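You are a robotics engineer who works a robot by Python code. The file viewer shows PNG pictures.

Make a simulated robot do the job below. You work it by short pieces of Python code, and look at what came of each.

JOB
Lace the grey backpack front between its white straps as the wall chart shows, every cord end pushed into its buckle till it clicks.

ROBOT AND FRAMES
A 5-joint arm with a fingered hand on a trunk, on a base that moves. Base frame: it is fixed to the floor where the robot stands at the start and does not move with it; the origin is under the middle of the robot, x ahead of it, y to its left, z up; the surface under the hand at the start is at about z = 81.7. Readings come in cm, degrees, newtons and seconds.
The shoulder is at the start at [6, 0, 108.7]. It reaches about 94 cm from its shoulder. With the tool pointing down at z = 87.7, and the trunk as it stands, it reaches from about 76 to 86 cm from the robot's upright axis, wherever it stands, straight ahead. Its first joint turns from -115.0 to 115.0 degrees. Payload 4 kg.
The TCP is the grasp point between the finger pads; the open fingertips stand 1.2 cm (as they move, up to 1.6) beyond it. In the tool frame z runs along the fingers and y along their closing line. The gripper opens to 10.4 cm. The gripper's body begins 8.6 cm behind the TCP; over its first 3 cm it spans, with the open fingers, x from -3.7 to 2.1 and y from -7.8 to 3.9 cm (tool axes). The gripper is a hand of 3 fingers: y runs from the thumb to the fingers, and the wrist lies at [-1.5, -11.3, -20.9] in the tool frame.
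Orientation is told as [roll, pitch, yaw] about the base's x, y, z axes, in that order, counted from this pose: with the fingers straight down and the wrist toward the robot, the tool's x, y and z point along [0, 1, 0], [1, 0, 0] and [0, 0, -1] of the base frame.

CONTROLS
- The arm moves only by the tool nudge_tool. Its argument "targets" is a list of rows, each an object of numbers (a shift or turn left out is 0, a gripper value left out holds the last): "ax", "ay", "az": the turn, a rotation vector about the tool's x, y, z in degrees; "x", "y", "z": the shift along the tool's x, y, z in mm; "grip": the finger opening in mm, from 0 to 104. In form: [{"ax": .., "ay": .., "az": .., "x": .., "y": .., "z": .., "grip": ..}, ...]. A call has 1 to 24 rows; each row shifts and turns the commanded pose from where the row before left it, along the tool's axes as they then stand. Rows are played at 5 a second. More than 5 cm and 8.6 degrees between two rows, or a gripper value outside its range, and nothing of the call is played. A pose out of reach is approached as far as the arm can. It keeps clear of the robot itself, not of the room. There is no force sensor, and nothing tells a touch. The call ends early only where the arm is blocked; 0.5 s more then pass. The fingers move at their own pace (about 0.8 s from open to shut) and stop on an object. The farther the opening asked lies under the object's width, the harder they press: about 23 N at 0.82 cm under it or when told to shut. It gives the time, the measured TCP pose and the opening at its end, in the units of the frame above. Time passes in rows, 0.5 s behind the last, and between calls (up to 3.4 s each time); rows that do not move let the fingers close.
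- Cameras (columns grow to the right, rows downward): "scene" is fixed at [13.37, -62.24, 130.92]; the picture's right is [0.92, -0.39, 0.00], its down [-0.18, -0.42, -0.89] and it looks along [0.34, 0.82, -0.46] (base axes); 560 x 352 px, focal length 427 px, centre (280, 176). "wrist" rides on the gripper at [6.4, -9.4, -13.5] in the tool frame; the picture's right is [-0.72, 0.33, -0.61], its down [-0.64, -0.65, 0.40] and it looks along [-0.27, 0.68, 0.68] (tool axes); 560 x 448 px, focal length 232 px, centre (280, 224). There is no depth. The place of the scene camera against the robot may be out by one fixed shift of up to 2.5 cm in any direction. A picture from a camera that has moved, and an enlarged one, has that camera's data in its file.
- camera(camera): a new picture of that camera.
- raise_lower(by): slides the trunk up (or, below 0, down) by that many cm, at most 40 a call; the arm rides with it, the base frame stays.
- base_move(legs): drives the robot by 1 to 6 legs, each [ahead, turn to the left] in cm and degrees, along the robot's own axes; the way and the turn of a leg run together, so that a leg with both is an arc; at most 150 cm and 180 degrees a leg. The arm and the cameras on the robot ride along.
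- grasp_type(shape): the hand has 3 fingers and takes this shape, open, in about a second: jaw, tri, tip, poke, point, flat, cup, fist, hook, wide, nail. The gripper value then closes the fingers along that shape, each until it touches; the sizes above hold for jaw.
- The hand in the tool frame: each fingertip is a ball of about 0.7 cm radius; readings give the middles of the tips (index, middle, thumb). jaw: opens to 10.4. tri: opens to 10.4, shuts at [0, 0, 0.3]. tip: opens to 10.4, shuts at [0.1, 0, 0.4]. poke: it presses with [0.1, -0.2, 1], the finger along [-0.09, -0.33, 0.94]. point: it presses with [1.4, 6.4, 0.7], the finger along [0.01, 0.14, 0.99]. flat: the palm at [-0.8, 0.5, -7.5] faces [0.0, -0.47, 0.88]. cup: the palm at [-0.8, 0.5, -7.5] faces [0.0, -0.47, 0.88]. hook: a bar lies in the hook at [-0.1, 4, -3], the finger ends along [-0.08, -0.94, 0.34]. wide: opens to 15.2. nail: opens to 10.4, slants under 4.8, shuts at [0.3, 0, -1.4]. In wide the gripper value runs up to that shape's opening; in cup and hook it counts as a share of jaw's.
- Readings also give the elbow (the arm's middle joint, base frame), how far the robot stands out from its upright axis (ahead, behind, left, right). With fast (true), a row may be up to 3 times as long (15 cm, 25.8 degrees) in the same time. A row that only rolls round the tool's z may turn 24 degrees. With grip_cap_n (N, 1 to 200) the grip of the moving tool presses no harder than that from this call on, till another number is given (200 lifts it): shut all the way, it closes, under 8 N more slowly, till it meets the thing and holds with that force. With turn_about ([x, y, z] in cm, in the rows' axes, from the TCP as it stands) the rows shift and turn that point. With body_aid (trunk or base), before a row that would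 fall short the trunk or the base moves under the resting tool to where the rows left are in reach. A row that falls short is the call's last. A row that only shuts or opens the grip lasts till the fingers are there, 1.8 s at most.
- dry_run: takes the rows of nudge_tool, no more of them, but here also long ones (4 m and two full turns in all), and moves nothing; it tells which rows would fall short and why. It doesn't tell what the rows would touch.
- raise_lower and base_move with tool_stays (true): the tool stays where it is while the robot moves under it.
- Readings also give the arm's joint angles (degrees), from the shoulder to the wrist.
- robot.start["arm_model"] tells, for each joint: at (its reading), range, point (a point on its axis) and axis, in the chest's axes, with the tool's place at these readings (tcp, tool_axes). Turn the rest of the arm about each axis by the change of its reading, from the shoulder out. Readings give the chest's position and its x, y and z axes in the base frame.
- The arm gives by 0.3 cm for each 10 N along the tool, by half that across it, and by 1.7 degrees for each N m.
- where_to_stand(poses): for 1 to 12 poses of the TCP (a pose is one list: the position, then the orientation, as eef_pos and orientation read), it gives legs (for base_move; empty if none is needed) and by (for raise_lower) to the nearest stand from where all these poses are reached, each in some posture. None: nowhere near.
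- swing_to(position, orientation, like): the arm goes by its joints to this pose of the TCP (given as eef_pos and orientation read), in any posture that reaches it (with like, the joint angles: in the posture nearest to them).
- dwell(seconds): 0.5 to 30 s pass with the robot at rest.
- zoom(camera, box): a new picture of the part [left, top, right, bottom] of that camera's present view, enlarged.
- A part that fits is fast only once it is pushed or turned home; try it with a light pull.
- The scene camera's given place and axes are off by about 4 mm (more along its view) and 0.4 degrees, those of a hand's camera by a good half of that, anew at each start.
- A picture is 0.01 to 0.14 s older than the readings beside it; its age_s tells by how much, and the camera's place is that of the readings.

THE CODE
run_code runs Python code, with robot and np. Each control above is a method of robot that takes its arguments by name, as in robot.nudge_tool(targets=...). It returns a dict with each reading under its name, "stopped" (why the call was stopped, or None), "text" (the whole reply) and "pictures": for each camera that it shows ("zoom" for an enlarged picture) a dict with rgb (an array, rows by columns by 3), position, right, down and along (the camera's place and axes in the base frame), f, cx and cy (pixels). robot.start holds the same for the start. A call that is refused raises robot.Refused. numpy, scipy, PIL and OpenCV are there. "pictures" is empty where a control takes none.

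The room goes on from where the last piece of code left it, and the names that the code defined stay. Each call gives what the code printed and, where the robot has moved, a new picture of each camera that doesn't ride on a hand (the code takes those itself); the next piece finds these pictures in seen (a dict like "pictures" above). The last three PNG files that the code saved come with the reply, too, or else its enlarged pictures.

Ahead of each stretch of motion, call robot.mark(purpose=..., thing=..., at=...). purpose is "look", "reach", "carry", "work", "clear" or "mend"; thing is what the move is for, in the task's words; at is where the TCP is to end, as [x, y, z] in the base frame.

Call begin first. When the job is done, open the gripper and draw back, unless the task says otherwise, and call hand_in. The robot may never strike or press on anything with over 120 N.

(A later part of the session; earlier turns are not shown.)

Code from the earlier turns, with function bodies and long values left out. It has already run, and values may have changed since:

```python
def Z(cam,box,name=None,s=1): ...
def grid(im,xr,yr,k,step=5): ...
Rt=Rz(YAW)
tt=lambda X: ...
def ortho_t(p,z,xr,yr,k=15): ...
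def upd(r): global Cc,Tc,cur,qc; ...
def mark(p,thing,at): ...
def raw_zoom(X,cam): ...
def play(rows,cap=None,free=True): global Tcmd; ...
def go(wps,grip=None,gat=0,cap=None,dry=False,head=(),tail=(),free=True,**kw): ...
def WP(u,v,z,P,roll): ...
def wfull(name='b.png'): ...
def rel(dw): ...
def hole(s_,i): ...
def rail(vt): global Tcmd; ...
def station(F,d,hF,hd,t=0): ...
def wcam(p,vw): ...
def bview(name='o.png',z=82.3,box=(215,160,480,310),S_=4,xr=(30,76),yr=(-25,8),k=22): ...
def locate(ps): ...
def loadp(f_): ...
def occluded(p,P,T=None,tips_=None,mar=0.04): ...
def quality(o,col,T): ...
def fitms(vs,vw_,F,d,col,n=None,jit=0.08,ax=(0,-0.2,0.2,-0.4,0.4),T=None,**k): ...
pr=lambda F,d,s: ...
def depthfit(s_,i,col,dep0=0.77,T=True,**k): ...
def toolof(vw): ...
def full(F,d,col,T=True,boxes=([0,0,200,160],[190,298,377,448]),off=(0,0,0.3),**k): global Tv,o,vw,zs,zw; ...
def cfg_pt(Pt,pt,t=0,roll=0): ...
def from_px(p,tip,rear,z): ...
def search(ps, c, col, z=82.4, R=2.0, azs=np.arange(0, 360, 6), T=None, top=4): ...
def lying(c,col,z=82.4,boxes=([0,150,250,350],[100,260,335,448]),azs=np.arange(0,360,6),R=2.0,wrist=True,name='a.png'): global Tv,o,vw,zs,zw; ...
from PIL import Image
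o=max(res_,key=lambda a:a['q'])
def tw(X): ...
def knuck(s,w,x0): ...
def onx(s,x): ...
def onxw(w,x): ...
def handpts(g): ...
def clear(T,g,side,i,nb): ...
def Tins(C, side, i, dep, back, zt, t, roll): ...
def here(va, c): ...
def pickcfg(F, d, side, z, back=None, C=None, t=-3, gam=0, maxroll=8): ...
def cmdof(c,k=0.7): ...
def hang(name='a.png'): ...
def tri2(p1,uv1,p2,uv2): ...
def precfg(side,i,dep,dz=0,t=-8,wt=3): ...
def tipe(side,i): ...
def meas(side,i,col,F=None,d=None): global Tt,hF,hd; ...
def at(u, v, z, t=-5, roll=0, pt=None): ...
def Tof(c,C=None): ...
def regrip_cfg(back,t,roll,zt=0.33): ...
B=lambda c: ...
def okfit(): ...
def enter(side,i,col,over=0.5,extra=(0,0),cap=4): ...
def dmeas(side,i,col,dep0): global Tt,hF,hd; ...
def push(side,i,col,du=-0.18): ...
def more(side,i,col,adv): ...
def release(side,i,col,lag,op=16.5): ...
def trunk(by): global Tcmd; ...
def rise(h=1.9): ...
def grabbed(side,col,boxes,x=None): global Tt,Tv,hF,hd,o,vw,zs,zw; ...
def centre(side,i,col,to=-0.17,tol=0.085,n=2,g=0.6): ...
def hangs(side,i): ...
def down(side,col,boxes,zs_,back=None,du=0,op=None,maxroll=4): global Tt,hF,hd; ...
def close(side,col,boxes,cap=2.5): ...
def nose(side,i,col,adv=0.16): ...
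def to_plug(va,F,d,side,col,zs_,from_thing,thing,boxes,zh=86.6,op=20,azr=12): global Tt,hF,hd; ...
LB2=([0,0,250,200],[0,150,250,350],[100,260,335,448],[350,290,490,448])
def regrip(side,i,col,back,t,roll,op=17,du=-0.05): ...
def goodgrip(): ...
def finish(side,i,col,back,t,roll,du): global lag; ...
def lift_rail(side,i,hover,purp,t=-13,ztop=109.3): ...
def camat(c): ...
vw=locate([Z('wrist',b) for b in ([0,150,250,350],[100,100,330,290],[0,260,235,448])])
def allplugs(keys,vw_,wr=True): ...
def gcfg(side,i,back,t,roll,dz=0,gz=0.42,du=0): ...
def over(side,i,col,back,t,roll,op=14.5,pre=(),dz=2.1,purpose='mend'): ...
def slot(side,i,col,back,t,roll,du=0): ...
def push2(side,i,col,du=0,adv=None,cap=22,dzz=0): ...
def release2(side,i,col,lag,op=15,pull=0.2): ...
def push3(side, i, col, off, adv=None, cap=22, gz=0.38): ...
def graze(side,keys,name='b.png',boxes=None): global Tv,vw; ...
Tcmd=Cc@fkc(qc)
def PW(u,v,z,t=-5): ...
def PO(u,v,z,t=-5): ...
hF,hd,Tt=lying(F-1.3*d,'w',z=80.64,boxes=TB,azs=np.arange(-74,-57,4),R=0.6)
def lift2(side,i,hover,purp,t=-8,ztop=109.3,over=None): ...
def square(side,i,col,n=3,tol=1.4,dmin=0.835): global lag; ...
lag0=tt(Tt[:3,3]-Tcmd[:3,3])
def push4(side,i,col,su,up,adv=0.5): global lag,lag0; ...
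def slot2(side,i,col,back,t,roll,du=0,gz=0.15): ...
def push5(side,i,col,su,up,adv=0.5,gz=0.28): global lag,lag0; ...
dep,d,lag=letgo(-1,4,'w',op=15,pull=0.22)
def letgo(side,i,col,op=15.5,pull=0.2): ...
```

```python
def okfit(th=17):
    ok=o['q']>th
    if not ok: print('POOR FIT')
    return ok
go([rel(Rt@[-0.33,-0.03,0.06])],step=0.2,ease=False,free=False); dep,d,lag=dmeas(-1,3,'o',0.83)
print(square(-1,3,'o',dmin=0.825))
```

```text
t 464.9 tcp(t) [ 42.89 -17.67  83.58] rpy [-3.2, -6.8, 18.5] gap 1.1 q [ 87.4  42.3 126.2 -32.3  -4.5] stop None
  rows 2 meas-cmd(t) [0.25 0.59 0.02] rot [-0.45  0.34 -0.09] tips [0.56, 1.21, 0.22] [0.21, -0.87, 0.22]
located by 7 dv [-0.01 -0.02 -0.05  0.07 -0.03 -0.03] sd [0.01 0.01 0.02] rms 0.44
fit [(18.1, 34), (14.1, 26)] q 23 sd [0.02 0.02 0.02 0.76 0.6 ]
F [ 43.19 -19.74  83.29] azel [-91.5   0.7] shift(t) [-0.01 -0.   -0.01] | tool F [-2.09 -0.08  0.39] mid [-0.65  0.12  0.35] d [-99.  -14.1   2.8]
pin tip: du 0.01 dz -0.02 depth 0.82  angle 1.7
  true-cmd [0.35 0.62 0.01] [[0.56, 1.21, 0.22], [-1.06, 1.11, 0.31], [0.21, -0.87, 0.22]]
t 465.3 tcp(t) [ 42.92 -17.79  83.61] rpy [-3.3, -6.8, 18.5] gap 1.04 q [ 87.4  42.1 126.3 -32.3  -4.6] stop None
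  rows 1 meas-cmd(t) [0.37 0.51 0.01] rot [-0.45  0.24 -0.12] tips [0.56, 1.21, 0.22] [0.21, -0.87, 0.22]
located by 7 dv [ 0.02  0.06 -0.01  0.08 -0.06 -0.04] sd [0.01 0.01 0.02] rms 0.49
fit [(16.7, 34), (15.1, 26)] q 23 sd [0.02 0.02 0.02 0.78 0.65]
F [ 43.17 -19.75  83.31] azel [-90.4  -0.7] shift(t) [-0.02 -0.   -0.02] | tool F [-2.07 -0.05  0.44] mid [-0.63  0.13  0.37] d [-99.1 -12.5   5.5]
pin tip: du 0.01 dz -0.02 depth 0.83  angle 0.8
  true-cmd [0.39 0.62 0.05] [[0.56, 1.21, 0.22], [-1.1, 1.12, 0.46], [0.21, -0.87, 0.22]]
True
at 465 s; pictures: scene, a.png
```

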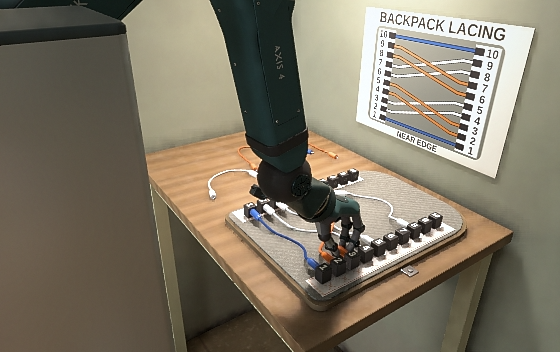

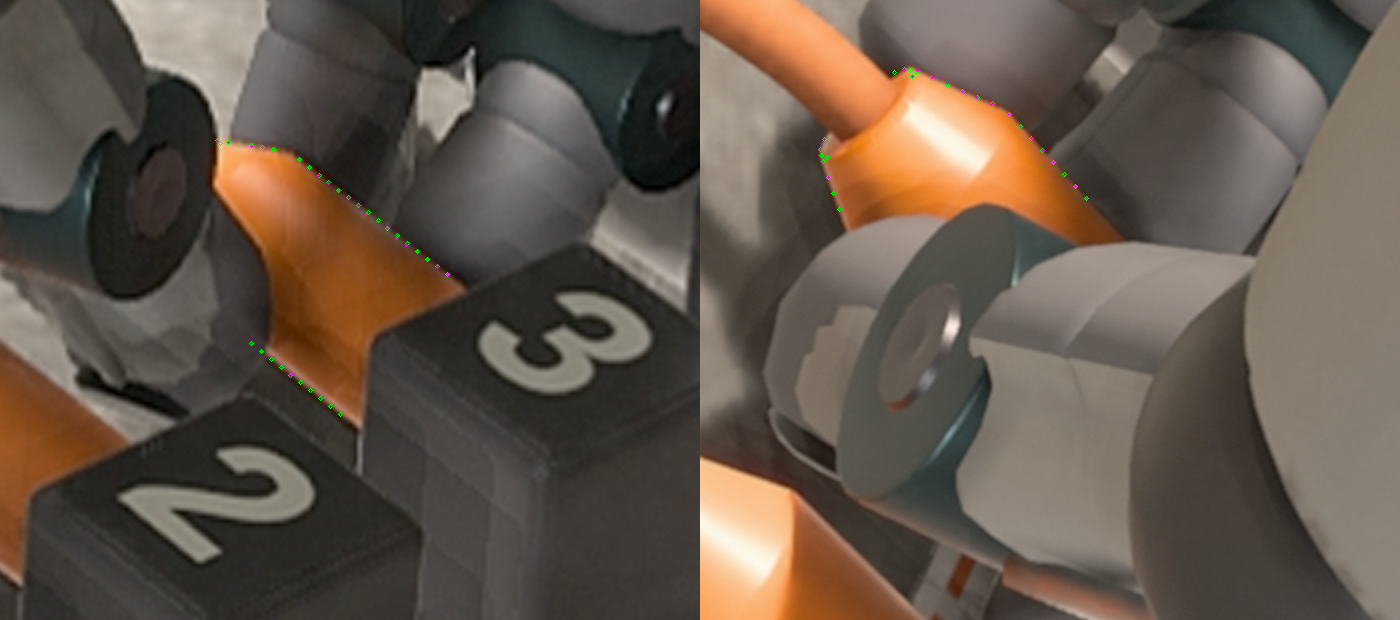

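```python
dep,d,lag=letgo(-1,3,'o',op=15,pull=0.2); print(dep,d); Image.open('a.png').save('b.png')
bview('o.png'); wfull('c.png')
```

```text
t 466.6 tcp(t) [ 43.23 -17.43  83.61] rpy [-3.2, -6.6, 19.0] gap 1.47 q [ 87.   42.3 125.6 -31.6  -4.6] stop None
  rows 4 meas-cmd(t) [ 0.21  0.29 -0.01] rot [-0.25  0.34 -0.03] tips [0.64, 1.36, 0.47] [-0.01, -1.42, 0.34]
located by 7 dv [-0.01  0.04 -0.07  0.08 -0.04  0.02] sd [0.01 0.01 0.02] rms 0.53
fit [(19.0, 36), (18.4, 37)] q 26 sd [0.02 0.02 0.02 0.7  0.66]
F [ 43.22 -19.71  83.28] azel [-92.8   1.5] shift(t) [-0.01  0.   -0.01] | tool F [-2.23 -0.31  0.43] mid [-0.8  -0.07  0.42] d [-98.6 -16.7   0.9]
pin tip: du 0.02 dz -0.02 depth 0.79  angle 3.2
  true-cmd [0.19 0.27 0.  ] [[0.64, 1.36, 0.47], [-1.09, 1.28, 0.35], [-0.01, -1.42, 0.34]]
0.7910477834503085 [-0.05 -1.    0.03]
at 467 s; pictures: scene, b.png, o.png, c.png
```

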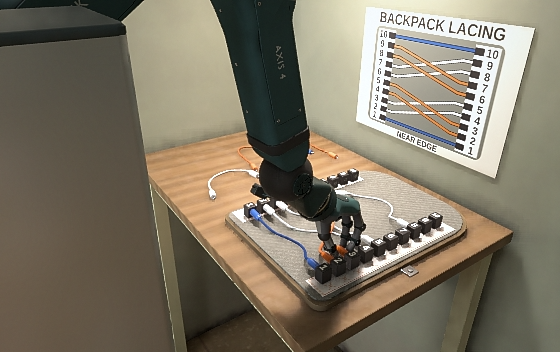

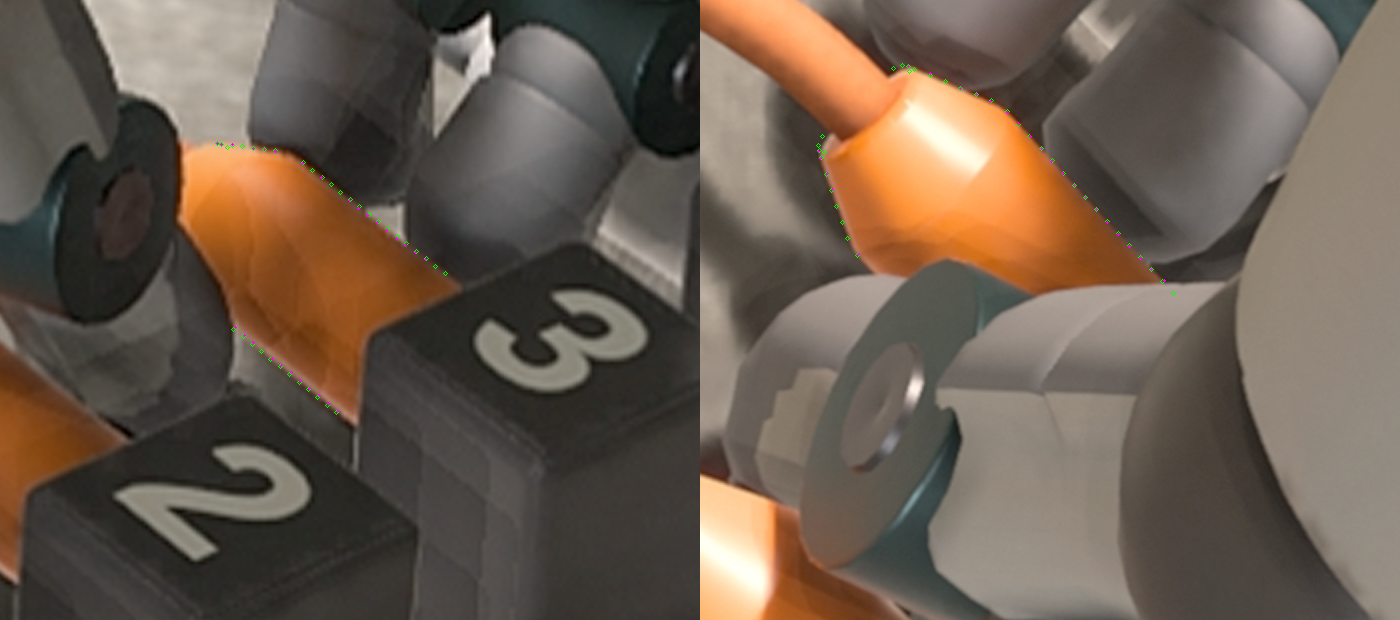

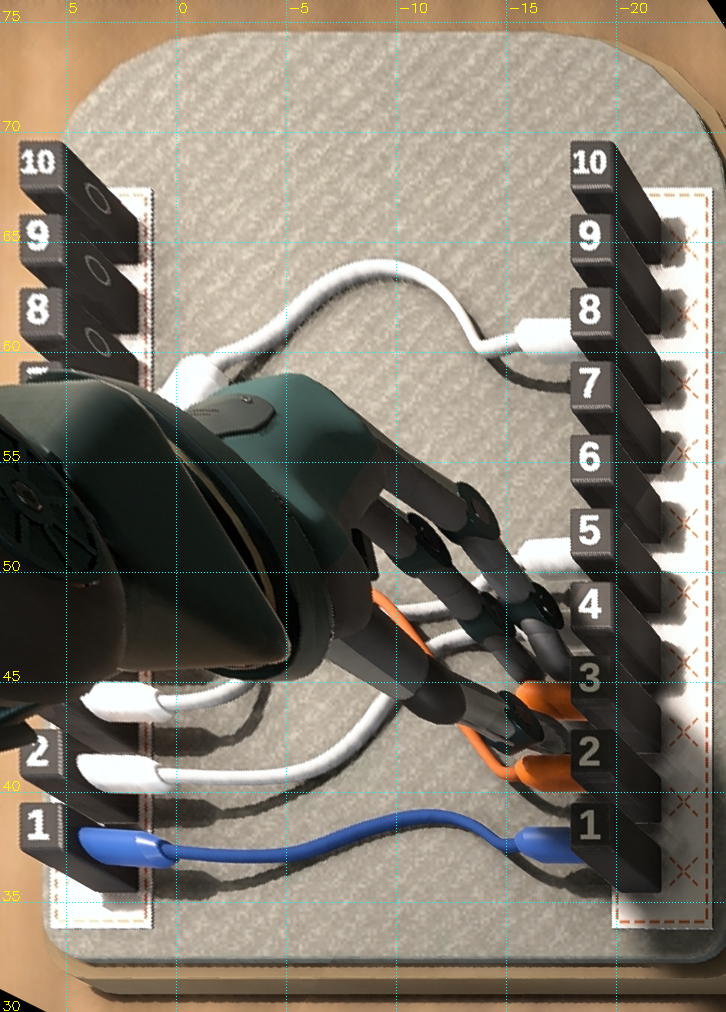

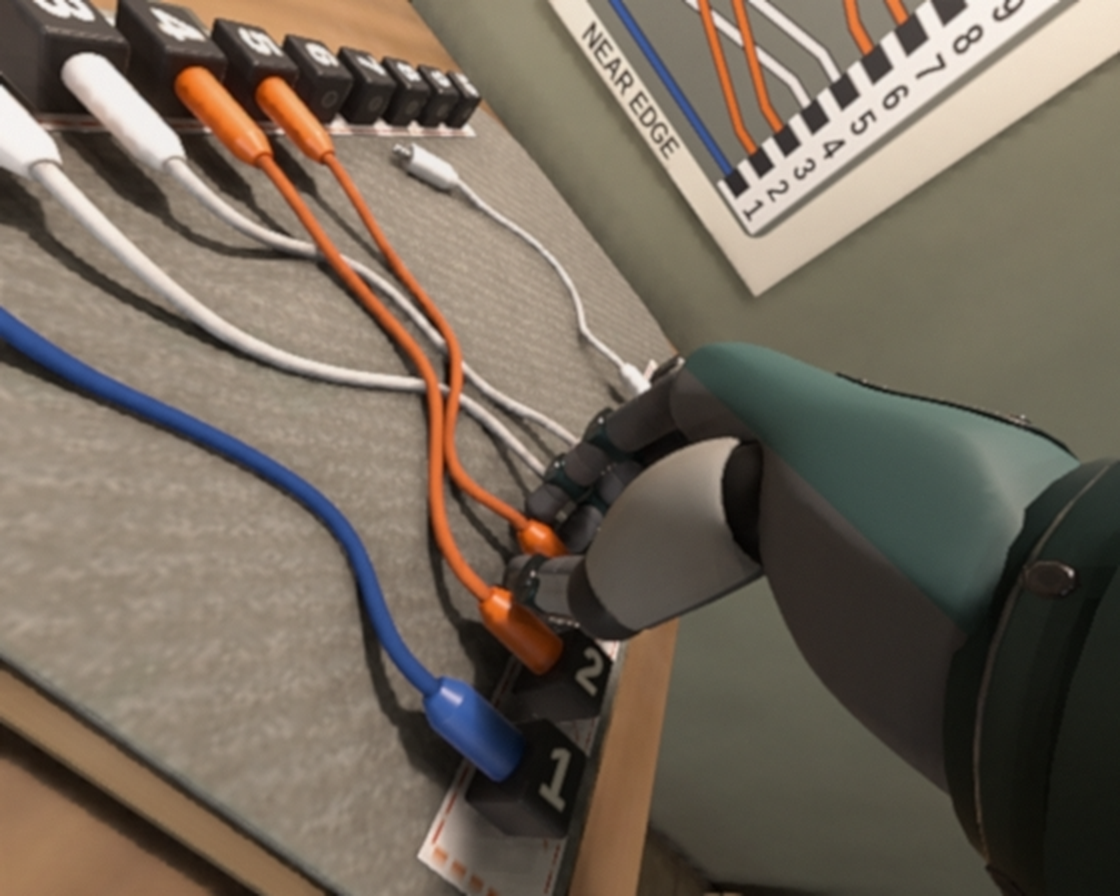

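```python
lag0=tt(Tt[:3,3]-Tcmd[:3,3])
go([rel(Rt@[-0.05,0,-0.1])],step=0.3,ease=False,free=False,cap=10,tail=[dict(grip=0)])
go([rel(Rt@[-0.25,-0.3,0.13])],step=0.2,ease=False,free=False); dep,d,lag=dmeas(-1,3,'o',0.83); print(dep,d,lag-lag0)
```

```text
t 468.0 tcp(t) [ 43.25 -17.46  83.57] rpy [-3.2, -6.6, 19.0] gap 0.8 q [ 87.1  42.4 125.5 -31.6  -4.6] stop None
  rows 2 meas-cmd(t) [0.28 0.28 0.05] rot [-0.24  0.27  0.03] tips [0.56, 0.97, 0.41] [0.03, -1.26, 0.27]
t 469.0 tcp(t) [ 43.03 -17.61  83.53] rpy [-3.3, -6.6, 18.9] gap 0.64 q [ 87.2  42.2 126.1 -32.1  -4.7] stop None
  rows 3 meas-cmd(t) [ 0.31  0.43 -0.12] rot [-0.26  0.2  -0.2 ] tips [0.56, 0.97, 0.41] [-0.02, -1.14, 0.21]
located by 7 dv [ 0.08 -0.05  0.03  0.11 -0.03 -0.01] sd [0.01 0.01 0.02] rms 0.51
fit [(12.8, 23), (17.1, 30)] q 22 sd [0.02 0.02 0.02 0.74 0.69]
F [ 43.14 -19.74  83.29] azel [-87.8   1.9] shift(t) [-0.01  0.   -0.01] | tool F [-2.17 -0.19  0.45] mid [-0.73 -0.07  0.43] d [-99.7  -8.    1.6]
pin tip: du 0.02 dz -0.01 depth 0.81  angle 2.9
  true-cmd [ 0.3   0.5  -0.02] [[0.56, 0.97, 0.41], [-1.06, 1.05, 0.35], [-0.02, -1.14, 0.21]]
0.8144025758054066 [ 0.04 -1.    0.03] [ 0.11  0.23 -0.02]
at 469 s; pictures: scene, a.png
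```

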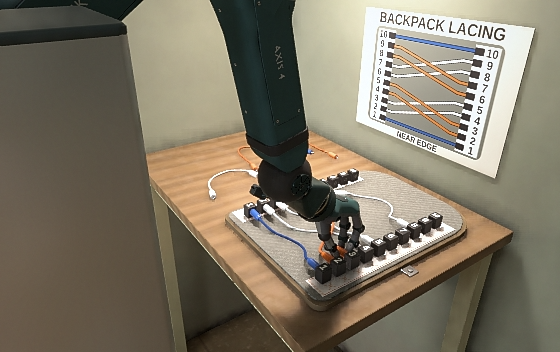

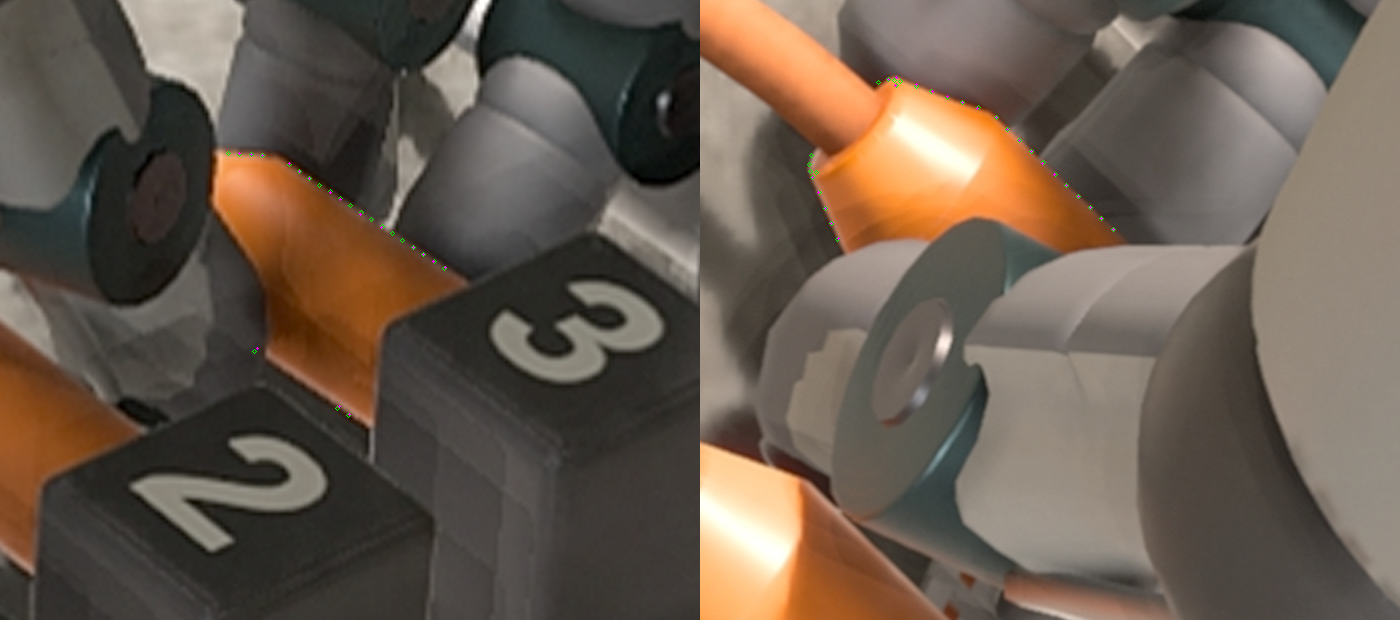

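```python
go([rel(Rt@[0.12,-0.06,0.12])],step=0.25,ease=False,free=False); dep,d,lag=dmeas(-1,3,'o',0.83); print(dep,d,lag-lag0)
```

```text
t 469.4 tcp(t) [ 43.14 -17.66  83.74] rpy [-3.1, -6.4, 18.4] gap 0.64 q [ 87.3  42.  125.8 -31.3  -4.3] stop None
  rows 1 meas-cmd(t) [ 0.3   0.43 -0.03] rot [-0.03  0.36  0.2 ] tips [0.56, 0.97, 0.41] [0.05, -1.13, 0.28]
located by 7 dv [ 0.03  0.02 -0.06  0.05  0.04 -0.01] sd [0.01 0.01 0.02] rms 0.55
fit [(17.3, 31), (17.3, 29)] q 26 sd [0.02 0.02 0.02 0.71 0.63]
F [ 43.16 -19.74  83.3 ] azel [-88.9   0.7] shift(t) [-0.02  0.   -0.02] | tool F [-2.15 -0.21  0.52] mid [-0.71 -0.08  0.47] d [-99.5  -9.3   3.2]
pin tip: du 0.02 dz -0.01 depth 0.82  angle 1.3
  true-cmd [ 0.24  0.53 -0.05] [[0.56, 0.97, 0.41], [-1.06, 1.05, 0.35], [0.05, -1.13, 0.28]]
0.8196119835229295 [ 0.02 -1.    0.01] [ 0.05  0.26 -0.05]
at 469 s; pictures: scene, a.png
```

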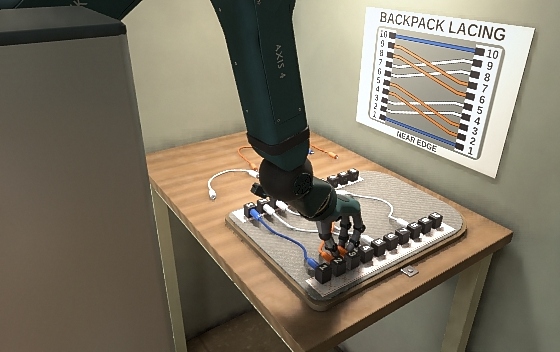

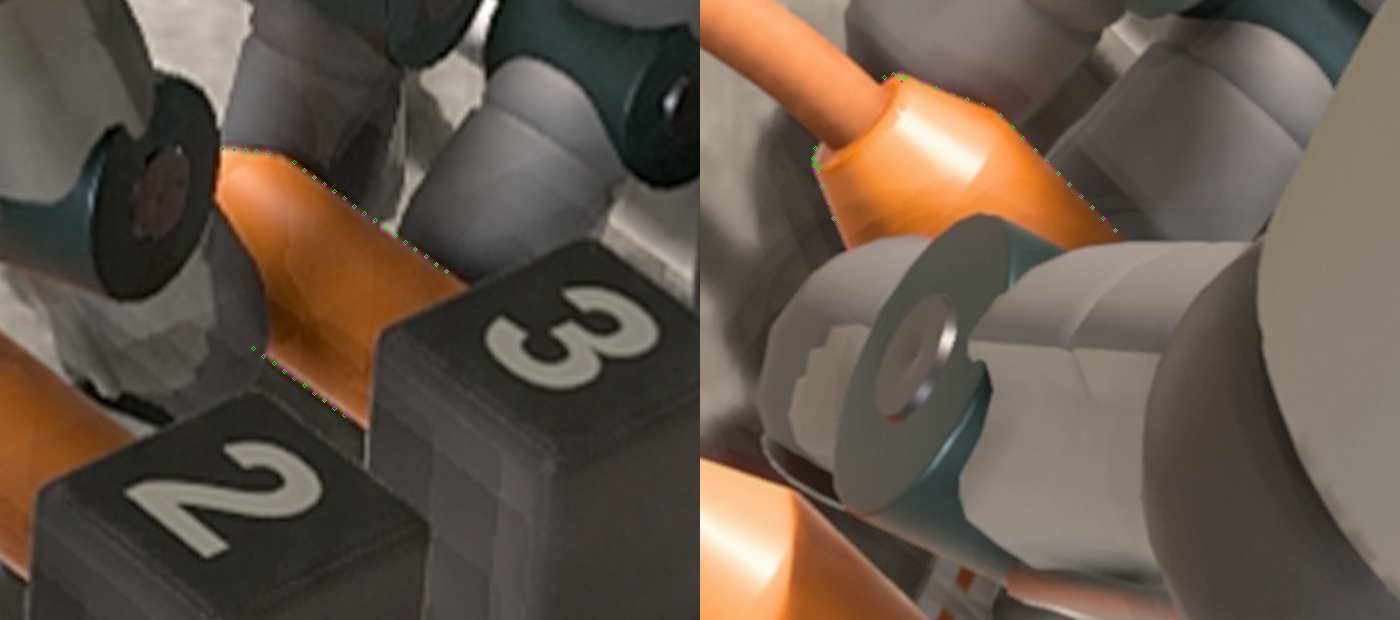

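```python
play([dict(grip=15,x=1.5)],free=False); print(dmeas(-1,3,'o',0.83)); Image.open('a.png').save('b.png')
Tt0=Tt.copy()
z=raw_zoom(Rt@[57.5,-0.8,82.4],'wrist'); p=wcam(z,vw); 
Image.fromarray(grid(ortho_t(p,82.4,(53,63),(-6,3),80),(53,63),(-6,3),80)).save('o.png')
```

```text
t 470.1 tcp(t) [ 42.84 -17.81  83.67] rpy [-3.1, -6.4, 18.3] gap 1.11 q [ 87.4  42.  125.9 -31.4  -4.3] stop None
  rows 1 meas-cmd(t) [ 0.02  0.14 -0.09] rot [-0.03  0.34  0.3 ] tips [0.62, 1.29, 0.4] [0.09, -1.37, 0.27]
located by 7 dv [ 0.02  0.03  0.13  0.11 -0.1  -0.  ] sd [0.01 0.01 0.02] rms 0.55
fit [(17.4, 35), (22.9, 38)] q 29 sd [0.02 0.02 0.02 0.64 0.64]
F [ 43.16 -19.74  83.28] azel [-89.4   1.2] shift(t) [-0.02  0.   -0.02] | tool F [-1.97 -0.14  0.52] mid [-0.53  0.    0.49] d [-99.5 -10.    2.1]
pin tip: du 0.02 dz -0.03 depth 0.81  angle 1.3
  true-cmd [ 0.21  0.2  -0.05] [[0.62, 1.29, 0.4], [-1.17, 1.4, 0.4], [0.09, -1.37, 0.27]]
(np.float64(0.8145176581627311), array([ 0.01, -1.  ,  0.02]), array([ 0.21,  0.2 , -0.05]))
at 470 s; pictures: scene, a.png, b.png, o.png
```

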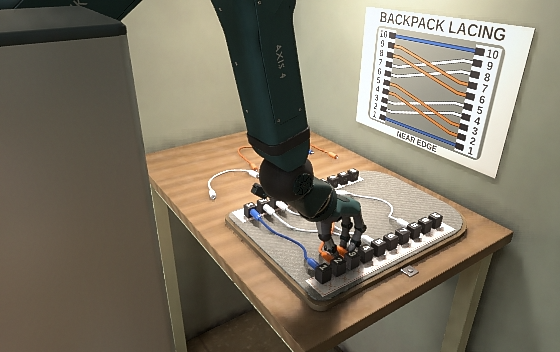

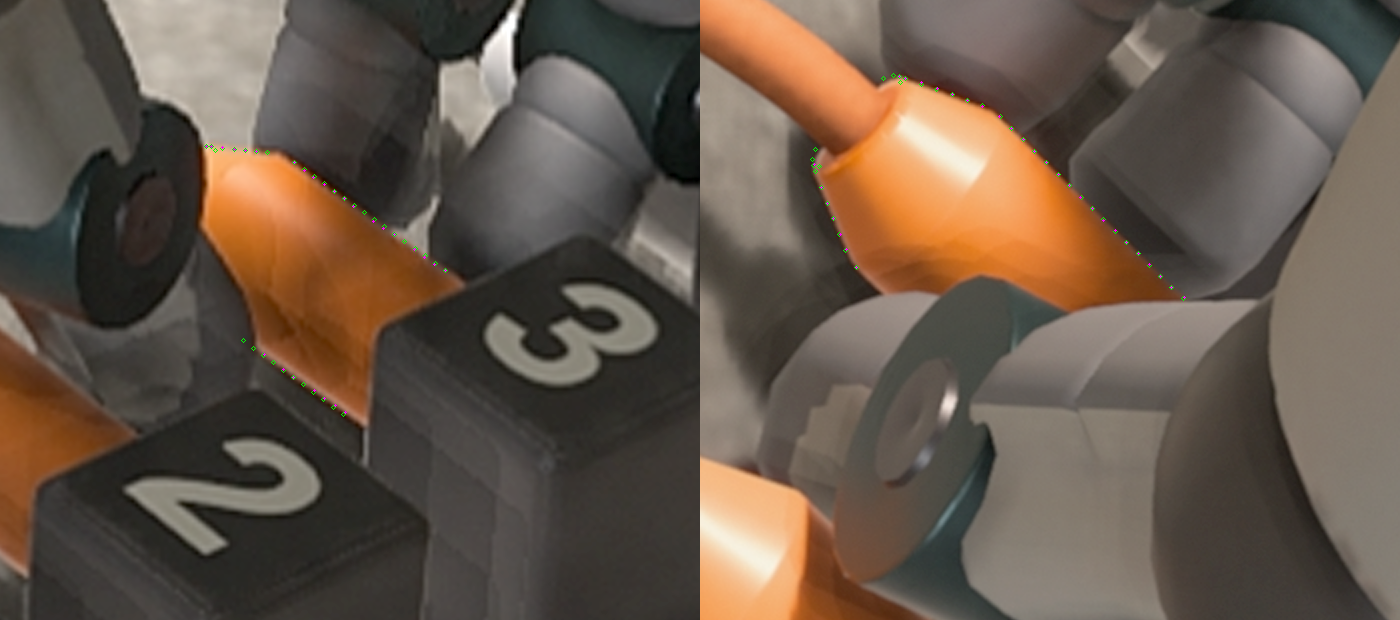

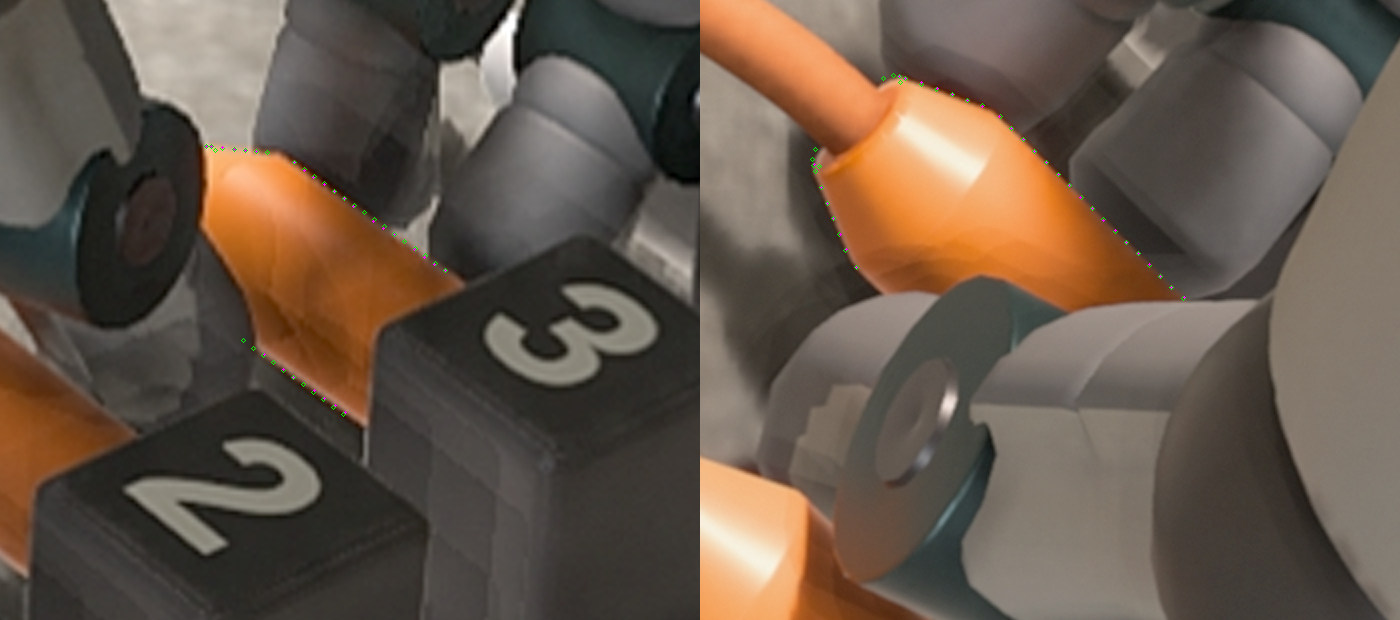

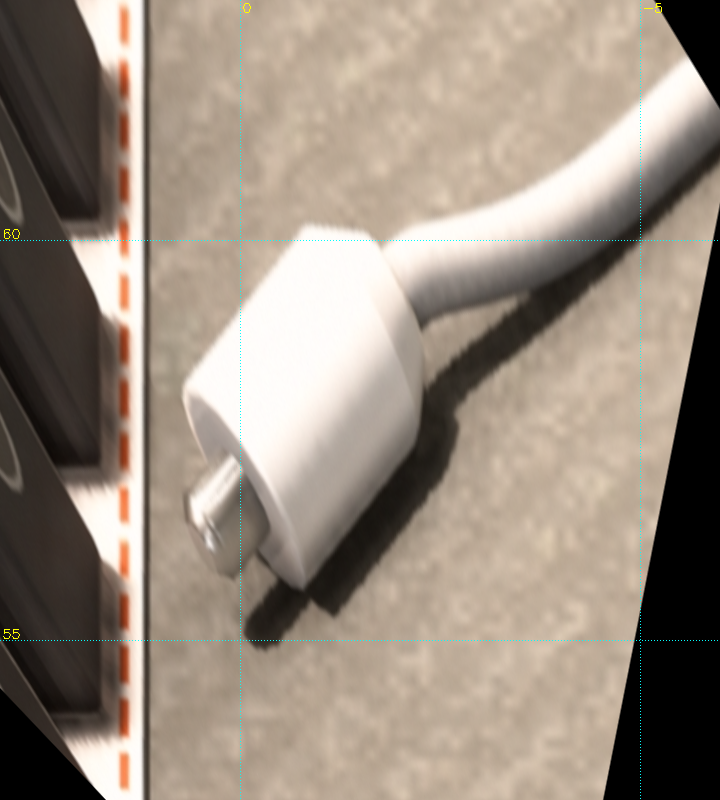

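```python
H,dH=hole(1,6); va,m=station(H+(0.17-.88)*dH,dH,np.array([1.3,-0.06,0.72]),np.array([1.,-0.02,0.02]),t=-2); print(va,m)
va=-6.8
ch=WP(61.3,-4.9,86.6,140,0)
mark('clear','orange cord end in buckle R3',rise())
c1=rise(2.4); c2=here(va,ch); c1b=c1*0.7+c2*0.3; c1b[2]=87.5
go([c1,c1b,c2],grip=30,gat=2,step=3)
mark('reach','free end of the white cord',ch); rail(va)
vw=locate([Z('wrist',b) for b in LB2]); Tt=toolof(vw); print(tt(Tt[:3,3]),tt(Tcmd[:3,3]),cur['fingertips'])
bview('o.png',z=82.05,xr=(48,70),yr=(-20,5),k=36); wfull('b.png')
```

```text
-7.82340757636343 7.6235860725846455e-06
t 472.4 tcp(t) [ 61.4  -25.12  86.66] rpy [0.2, -2.8, 7.4] gap 2.86 q [94.6 54.5 84.   1.8  0.3] stop None
  rows 9 meas-cmd(t) [-0.03  0.25  0.07] rot [0.18 0.19 0.14] tips [0.63, 2.22, 0.43] [0.05, -2.13, 0.31]
base [-7.17 -6.54 90.21] asked -6.8 -0.2 meas-cmd [0.19 0.02 0.25]
t 474.1 tcp(t) [61.3  -4.33 86.69] rpy [0.1, -2.9, 7.2] gap 2.86 q [94.7 54.5 84.   1.6  0.3] stop None
located by 15 dv [ 0.06 -0.17 -0.07  0.03  0.   -0.06] sd [0.01 0.01 0.01] rms 0.94
[61.3  -4.2  86.73] [61.19 -4.34 86.54] [[0.63, 2.22, 0.43], [-1.19, 2.16, 0.43], [0.05, -2.13, 0.31]]
at 474 s; pictures: scene, o.png, b.png
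```

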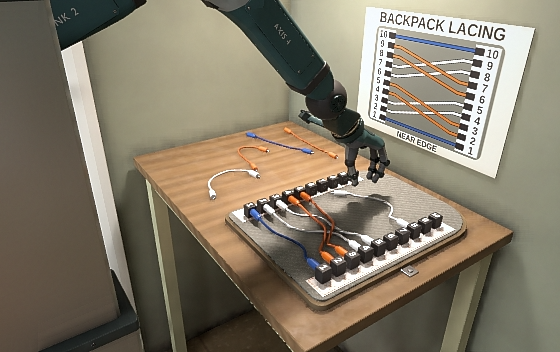

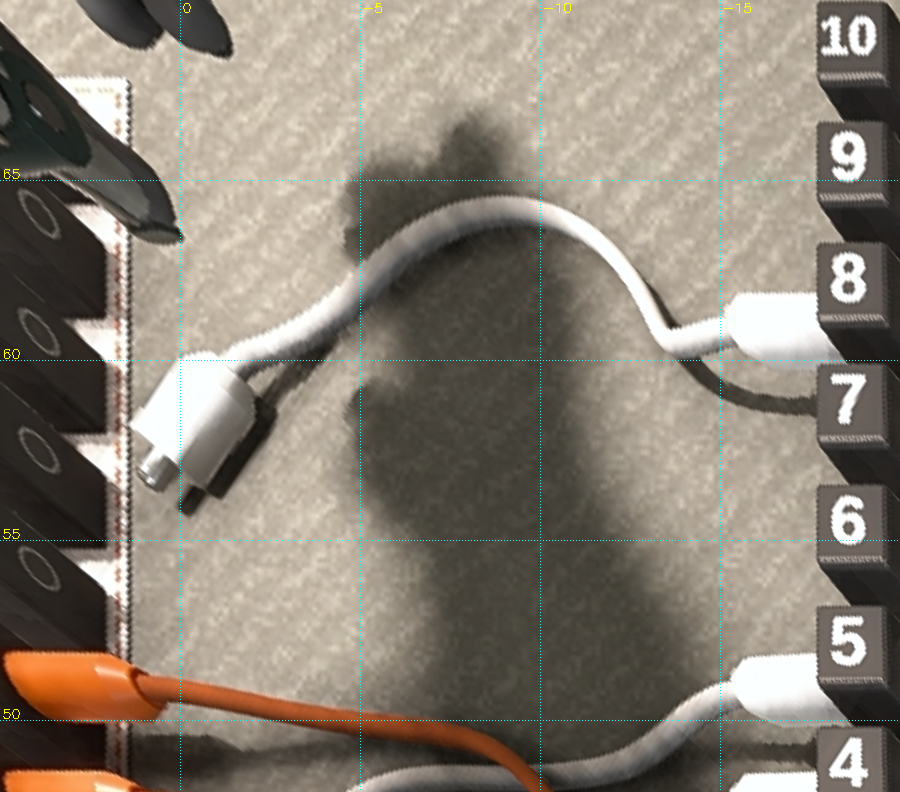

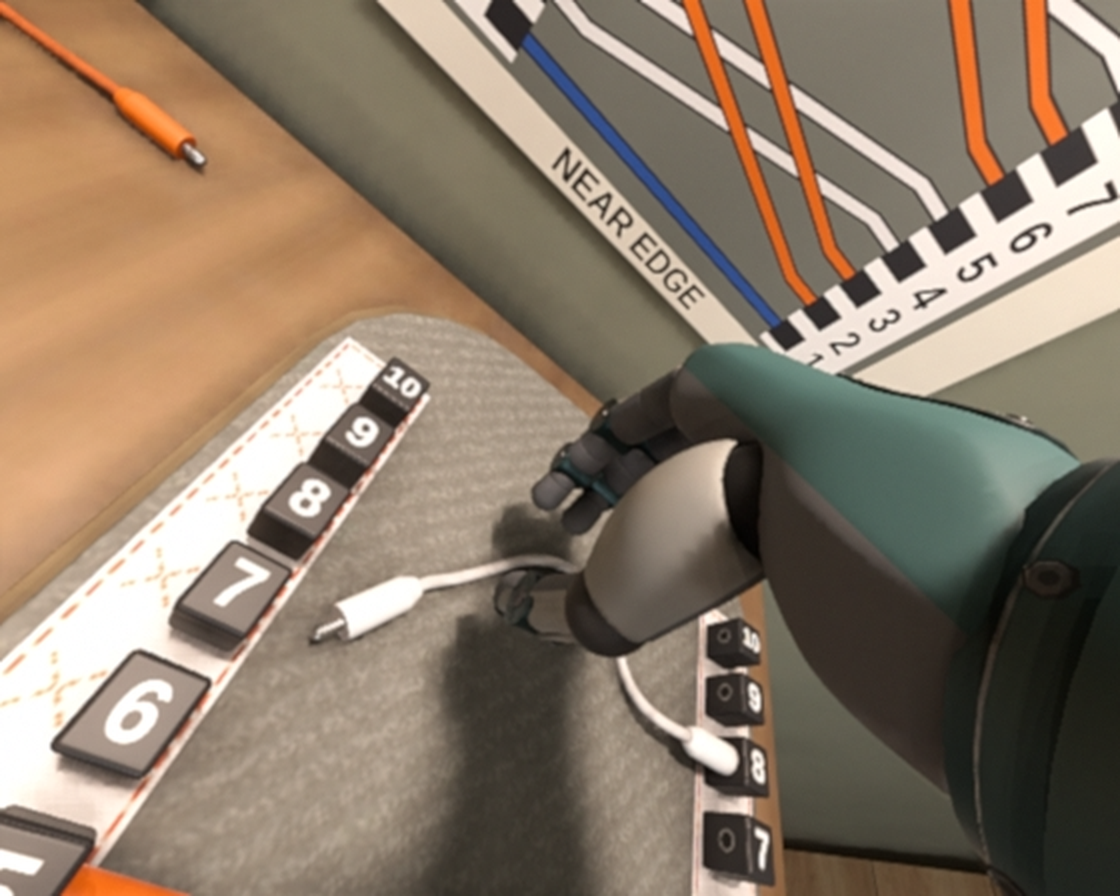

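```python
off=Tt[:3,3]-Tcmd[:3,3]; off[2]=0.1
def WO(u,v,z,P=141,roll=0):
    c=WP(u,v,z,P,roll); c[:3]-=off; return c
mark('work','free end of the white cord, drawn straight',WP(54.9,-5.8,82.95,141,0))
go([WO(62.1,-4.45,84.5),WO(62.0,-4.5,83.0),WO(60.5,-4.6,82.93),WO(58,-4.9,82.93),WO(54.9,-5.8,82.93),WO(55.2,-5.5,84.3),WO(56.3,-2.2,85.6)],step=1.6,free=False)
hF,hd,Tt=lying(Rt@[56.8,-1.8,82.4],'w',z=82.39,boxes=LB2,azs=np.arange(70,126,5),R=1.6); wfull('b.png')
```

```text
t 476.7 tcp(t) [56.28 -2.3  85.58] rpy [0.1, -2.1, 8.7] gap 3.04 q [93.3 49.8 96.3 -5.2  0.2] stop None
  rows 12 meas-cmd(t) [0.09 0.04 0.08] rot [-0.12  0.05  0.17] tips [0.63, 2.22, 0.43] [0.02, -2.35, 0.35]
located by 16 dv [ 0.04  0.08 -0.12 -0.03  0.04 -0.02] sd [0.   0.   0.01] rms 0.65
fit [(41.6, 76), (76.5, 118)]
F [56.47  0.89 82.38] azel [119.3  -0.9] shift(t) [ 0.01 -0.01 -0.01] | tool F [ 3.1  -0.03  3.29] mid [1.88 0.75 3.29] d [ 84.4 -53.6  -0.2]
at 477 s; pictures: scene, a.png, b.png
```

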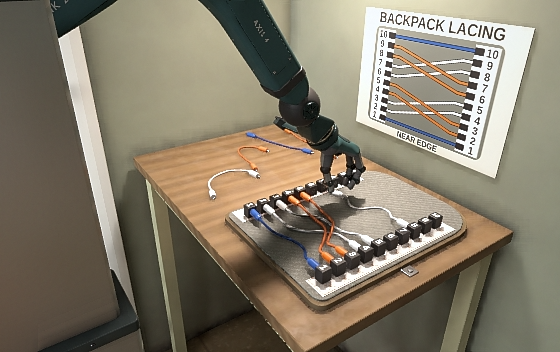

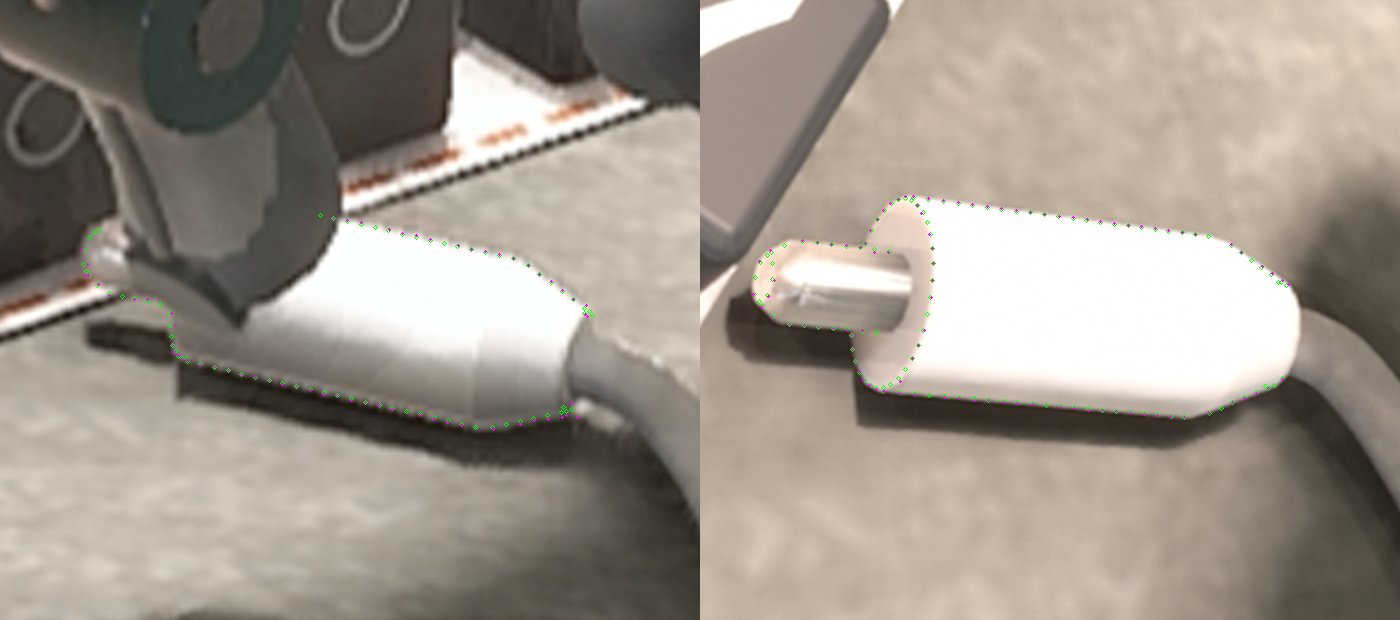

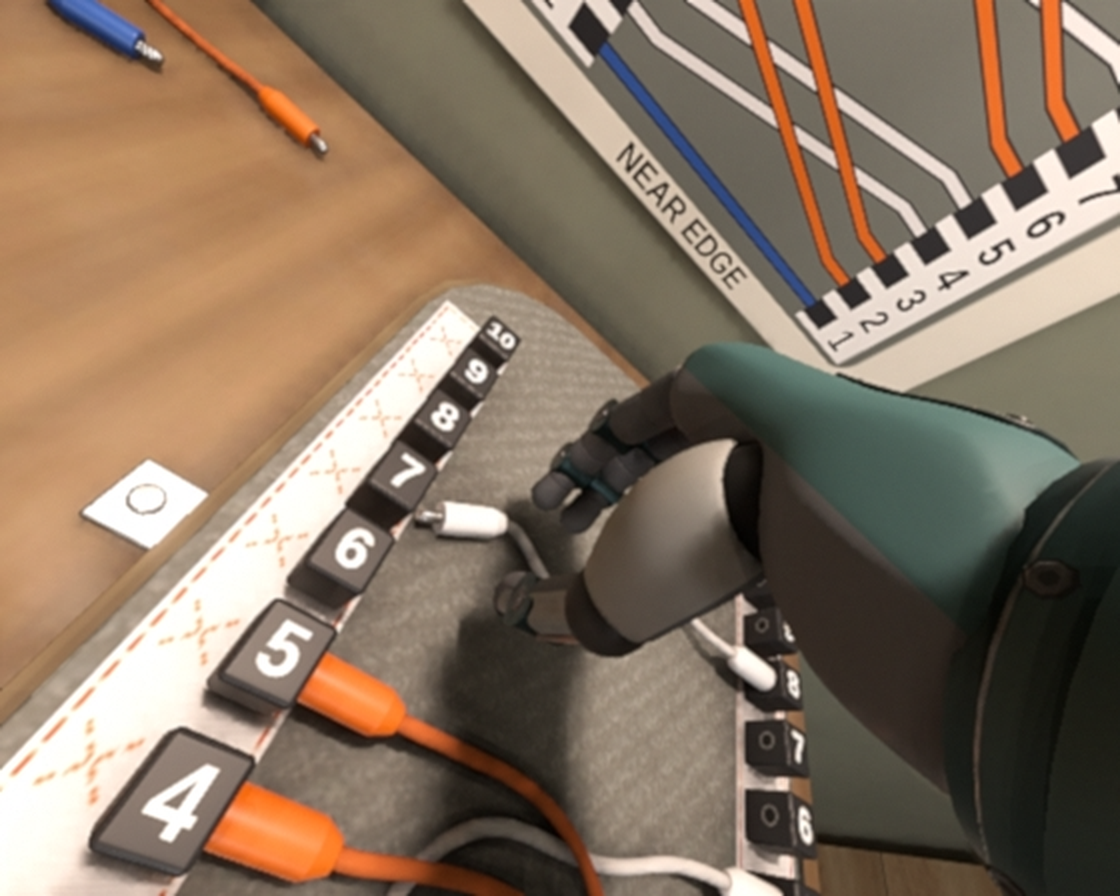

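```python
off=(Tt[:3,3]-Tcmd[:3,3])*0.8; off[2]=0.08
mark('reach','free end of the white cord',WP(56.3,-0.5,82.96,140,0))
go([WO(57.2,-0.55,84.9,140),WO(57.2,-0.5,82.96,140)],step=1.3,free=False,tail=[dict(y=-4.0,grip=24),dict(y=-4.5,grip=17),{}],cap=2.5)
hF,hd,Tt=lying(Rt@[56.4,-0.5,82.4],'w',z=82.39,boxes=LB2,azs=np.arange(82,118,4),R=0.8); print(cur['fingertips'])
```

```text
t 478.8 tcp(t) [56.51 -0.4  82.98] rpy [0.3, -2.7, 10.1] gap 1.97 q [91.6 53.4 95.  -8.1  0.4] stop None
  rows 8 meas-cmd(t) [0.17 0.17 0.14] rot [0.28 0.3  0.25] tips [0.58, 1.35, 0.37] [-0.09, -1.61, 0.34]
located by 10 dv [ 0.06 -0.08 -0.18 -0.02  0.06 -0.08] sd [0.   0.01 0.01] rms 0.65
fit [(28.0, 47), (56.0, 89)]
F [56.19  1.16 82.35] azel [108.2  -1.3] shift(t) [ 0.01 -0.01 -0.  ] | tool F [ 1.5  -0.38  0.75] mid [0.13 0.11 0.74] d [ 94.  -34.1   1. ]
[[0.58, 1.35, 0.37], [-1.09, 1.64, 0.46], [-0.09, -1.61, 0.34]]
at 479 s; pictures: scene, a.png
```

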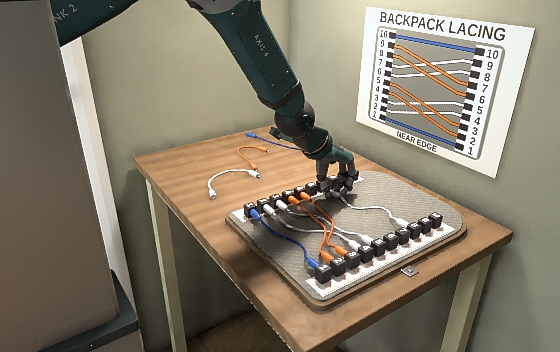

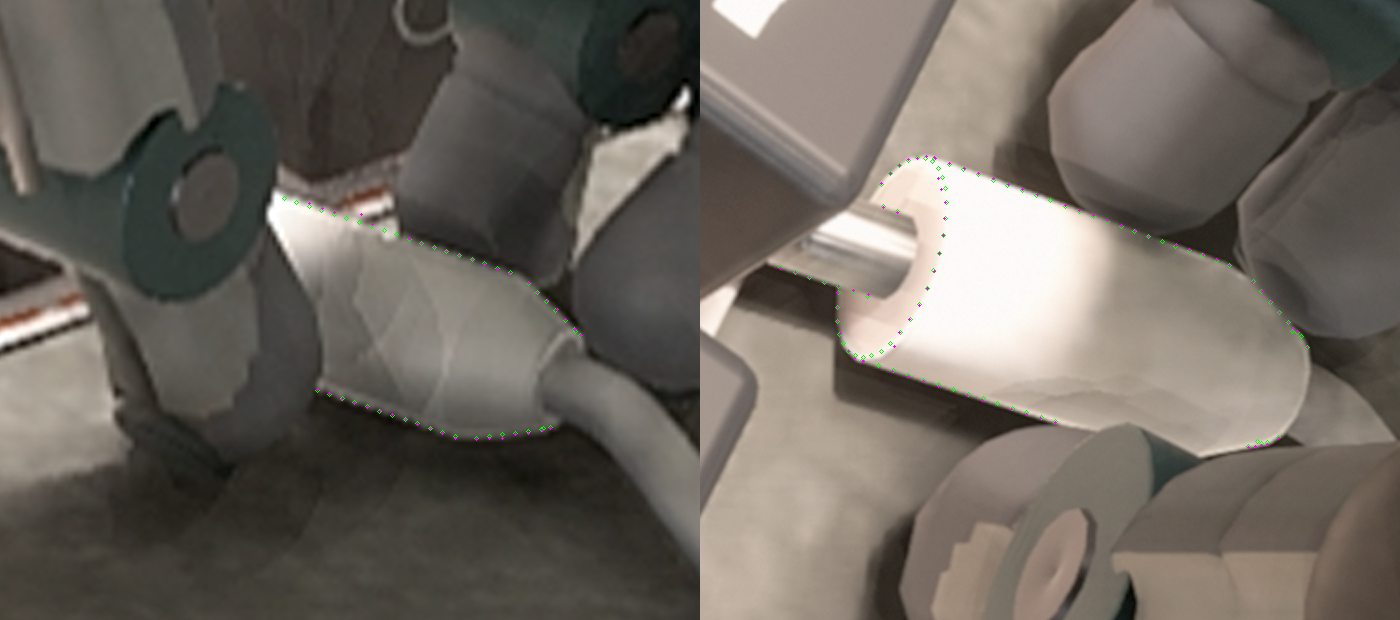

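```python
go([rel(Rt@[-0.1,0.3,-0.08]),rel(Rt@[-0.5,0.35,-0.1])],step=0.4,ease=False,free=False,cap=2.5,tail=[dict(grip=0)])
grabbed(1,'w',LB2,1.25); goodgrip()
```

```text
t 480.5 tcp(t) [56.02 -0.29 82.96] rpy [0.2, -3.0, 10.6] gap 1.15 q [91.4 53.  96.4 -9.3  0.2] stop None
  rows 3 meas-cmd(t) [ 0.18 -0.06  0.22] rot [-0.02  0.2   0.06] tips [0.59, 1.16, 0.45] [0.0, -1.28, 0.27]
located by 11 dv [ 0.06 -0.    0.03  0.02  0.03 -0.04] sd [0.   0.   0.01] rms 0.58
fit [(28.5, 45), (44.0, 72)] q 55 sd [0.02 0.01 0.02 0.27 0.3 ]
fit [(28.4, 45), (41.9, 72)] q 53 sd [0.02 0.01 0.02 0.27 0.31]
fit [(33.9, 58), (15.5, 56)] q 32 sd [0.02 0.02 0.02 0.51 0.47]
F [55.82  1.24 82.34] azel [96.8 -0.9] shift(t) [ 0. -0.  0.] | tool F [ 1.39 -0.22  0.69] mid [-0.04 -0.01  0.68] d [ 99.  -14.3   1.1]
[55.97 -0.16 83.04] [55.84 -0.23 82.74] [[0.59, 1.16, 0.45], [-1.07, 1.26, 0.28], [0.0, -1.28, 0.27]]
grip ok False
at 480 s; pictures: scene, a.png
```

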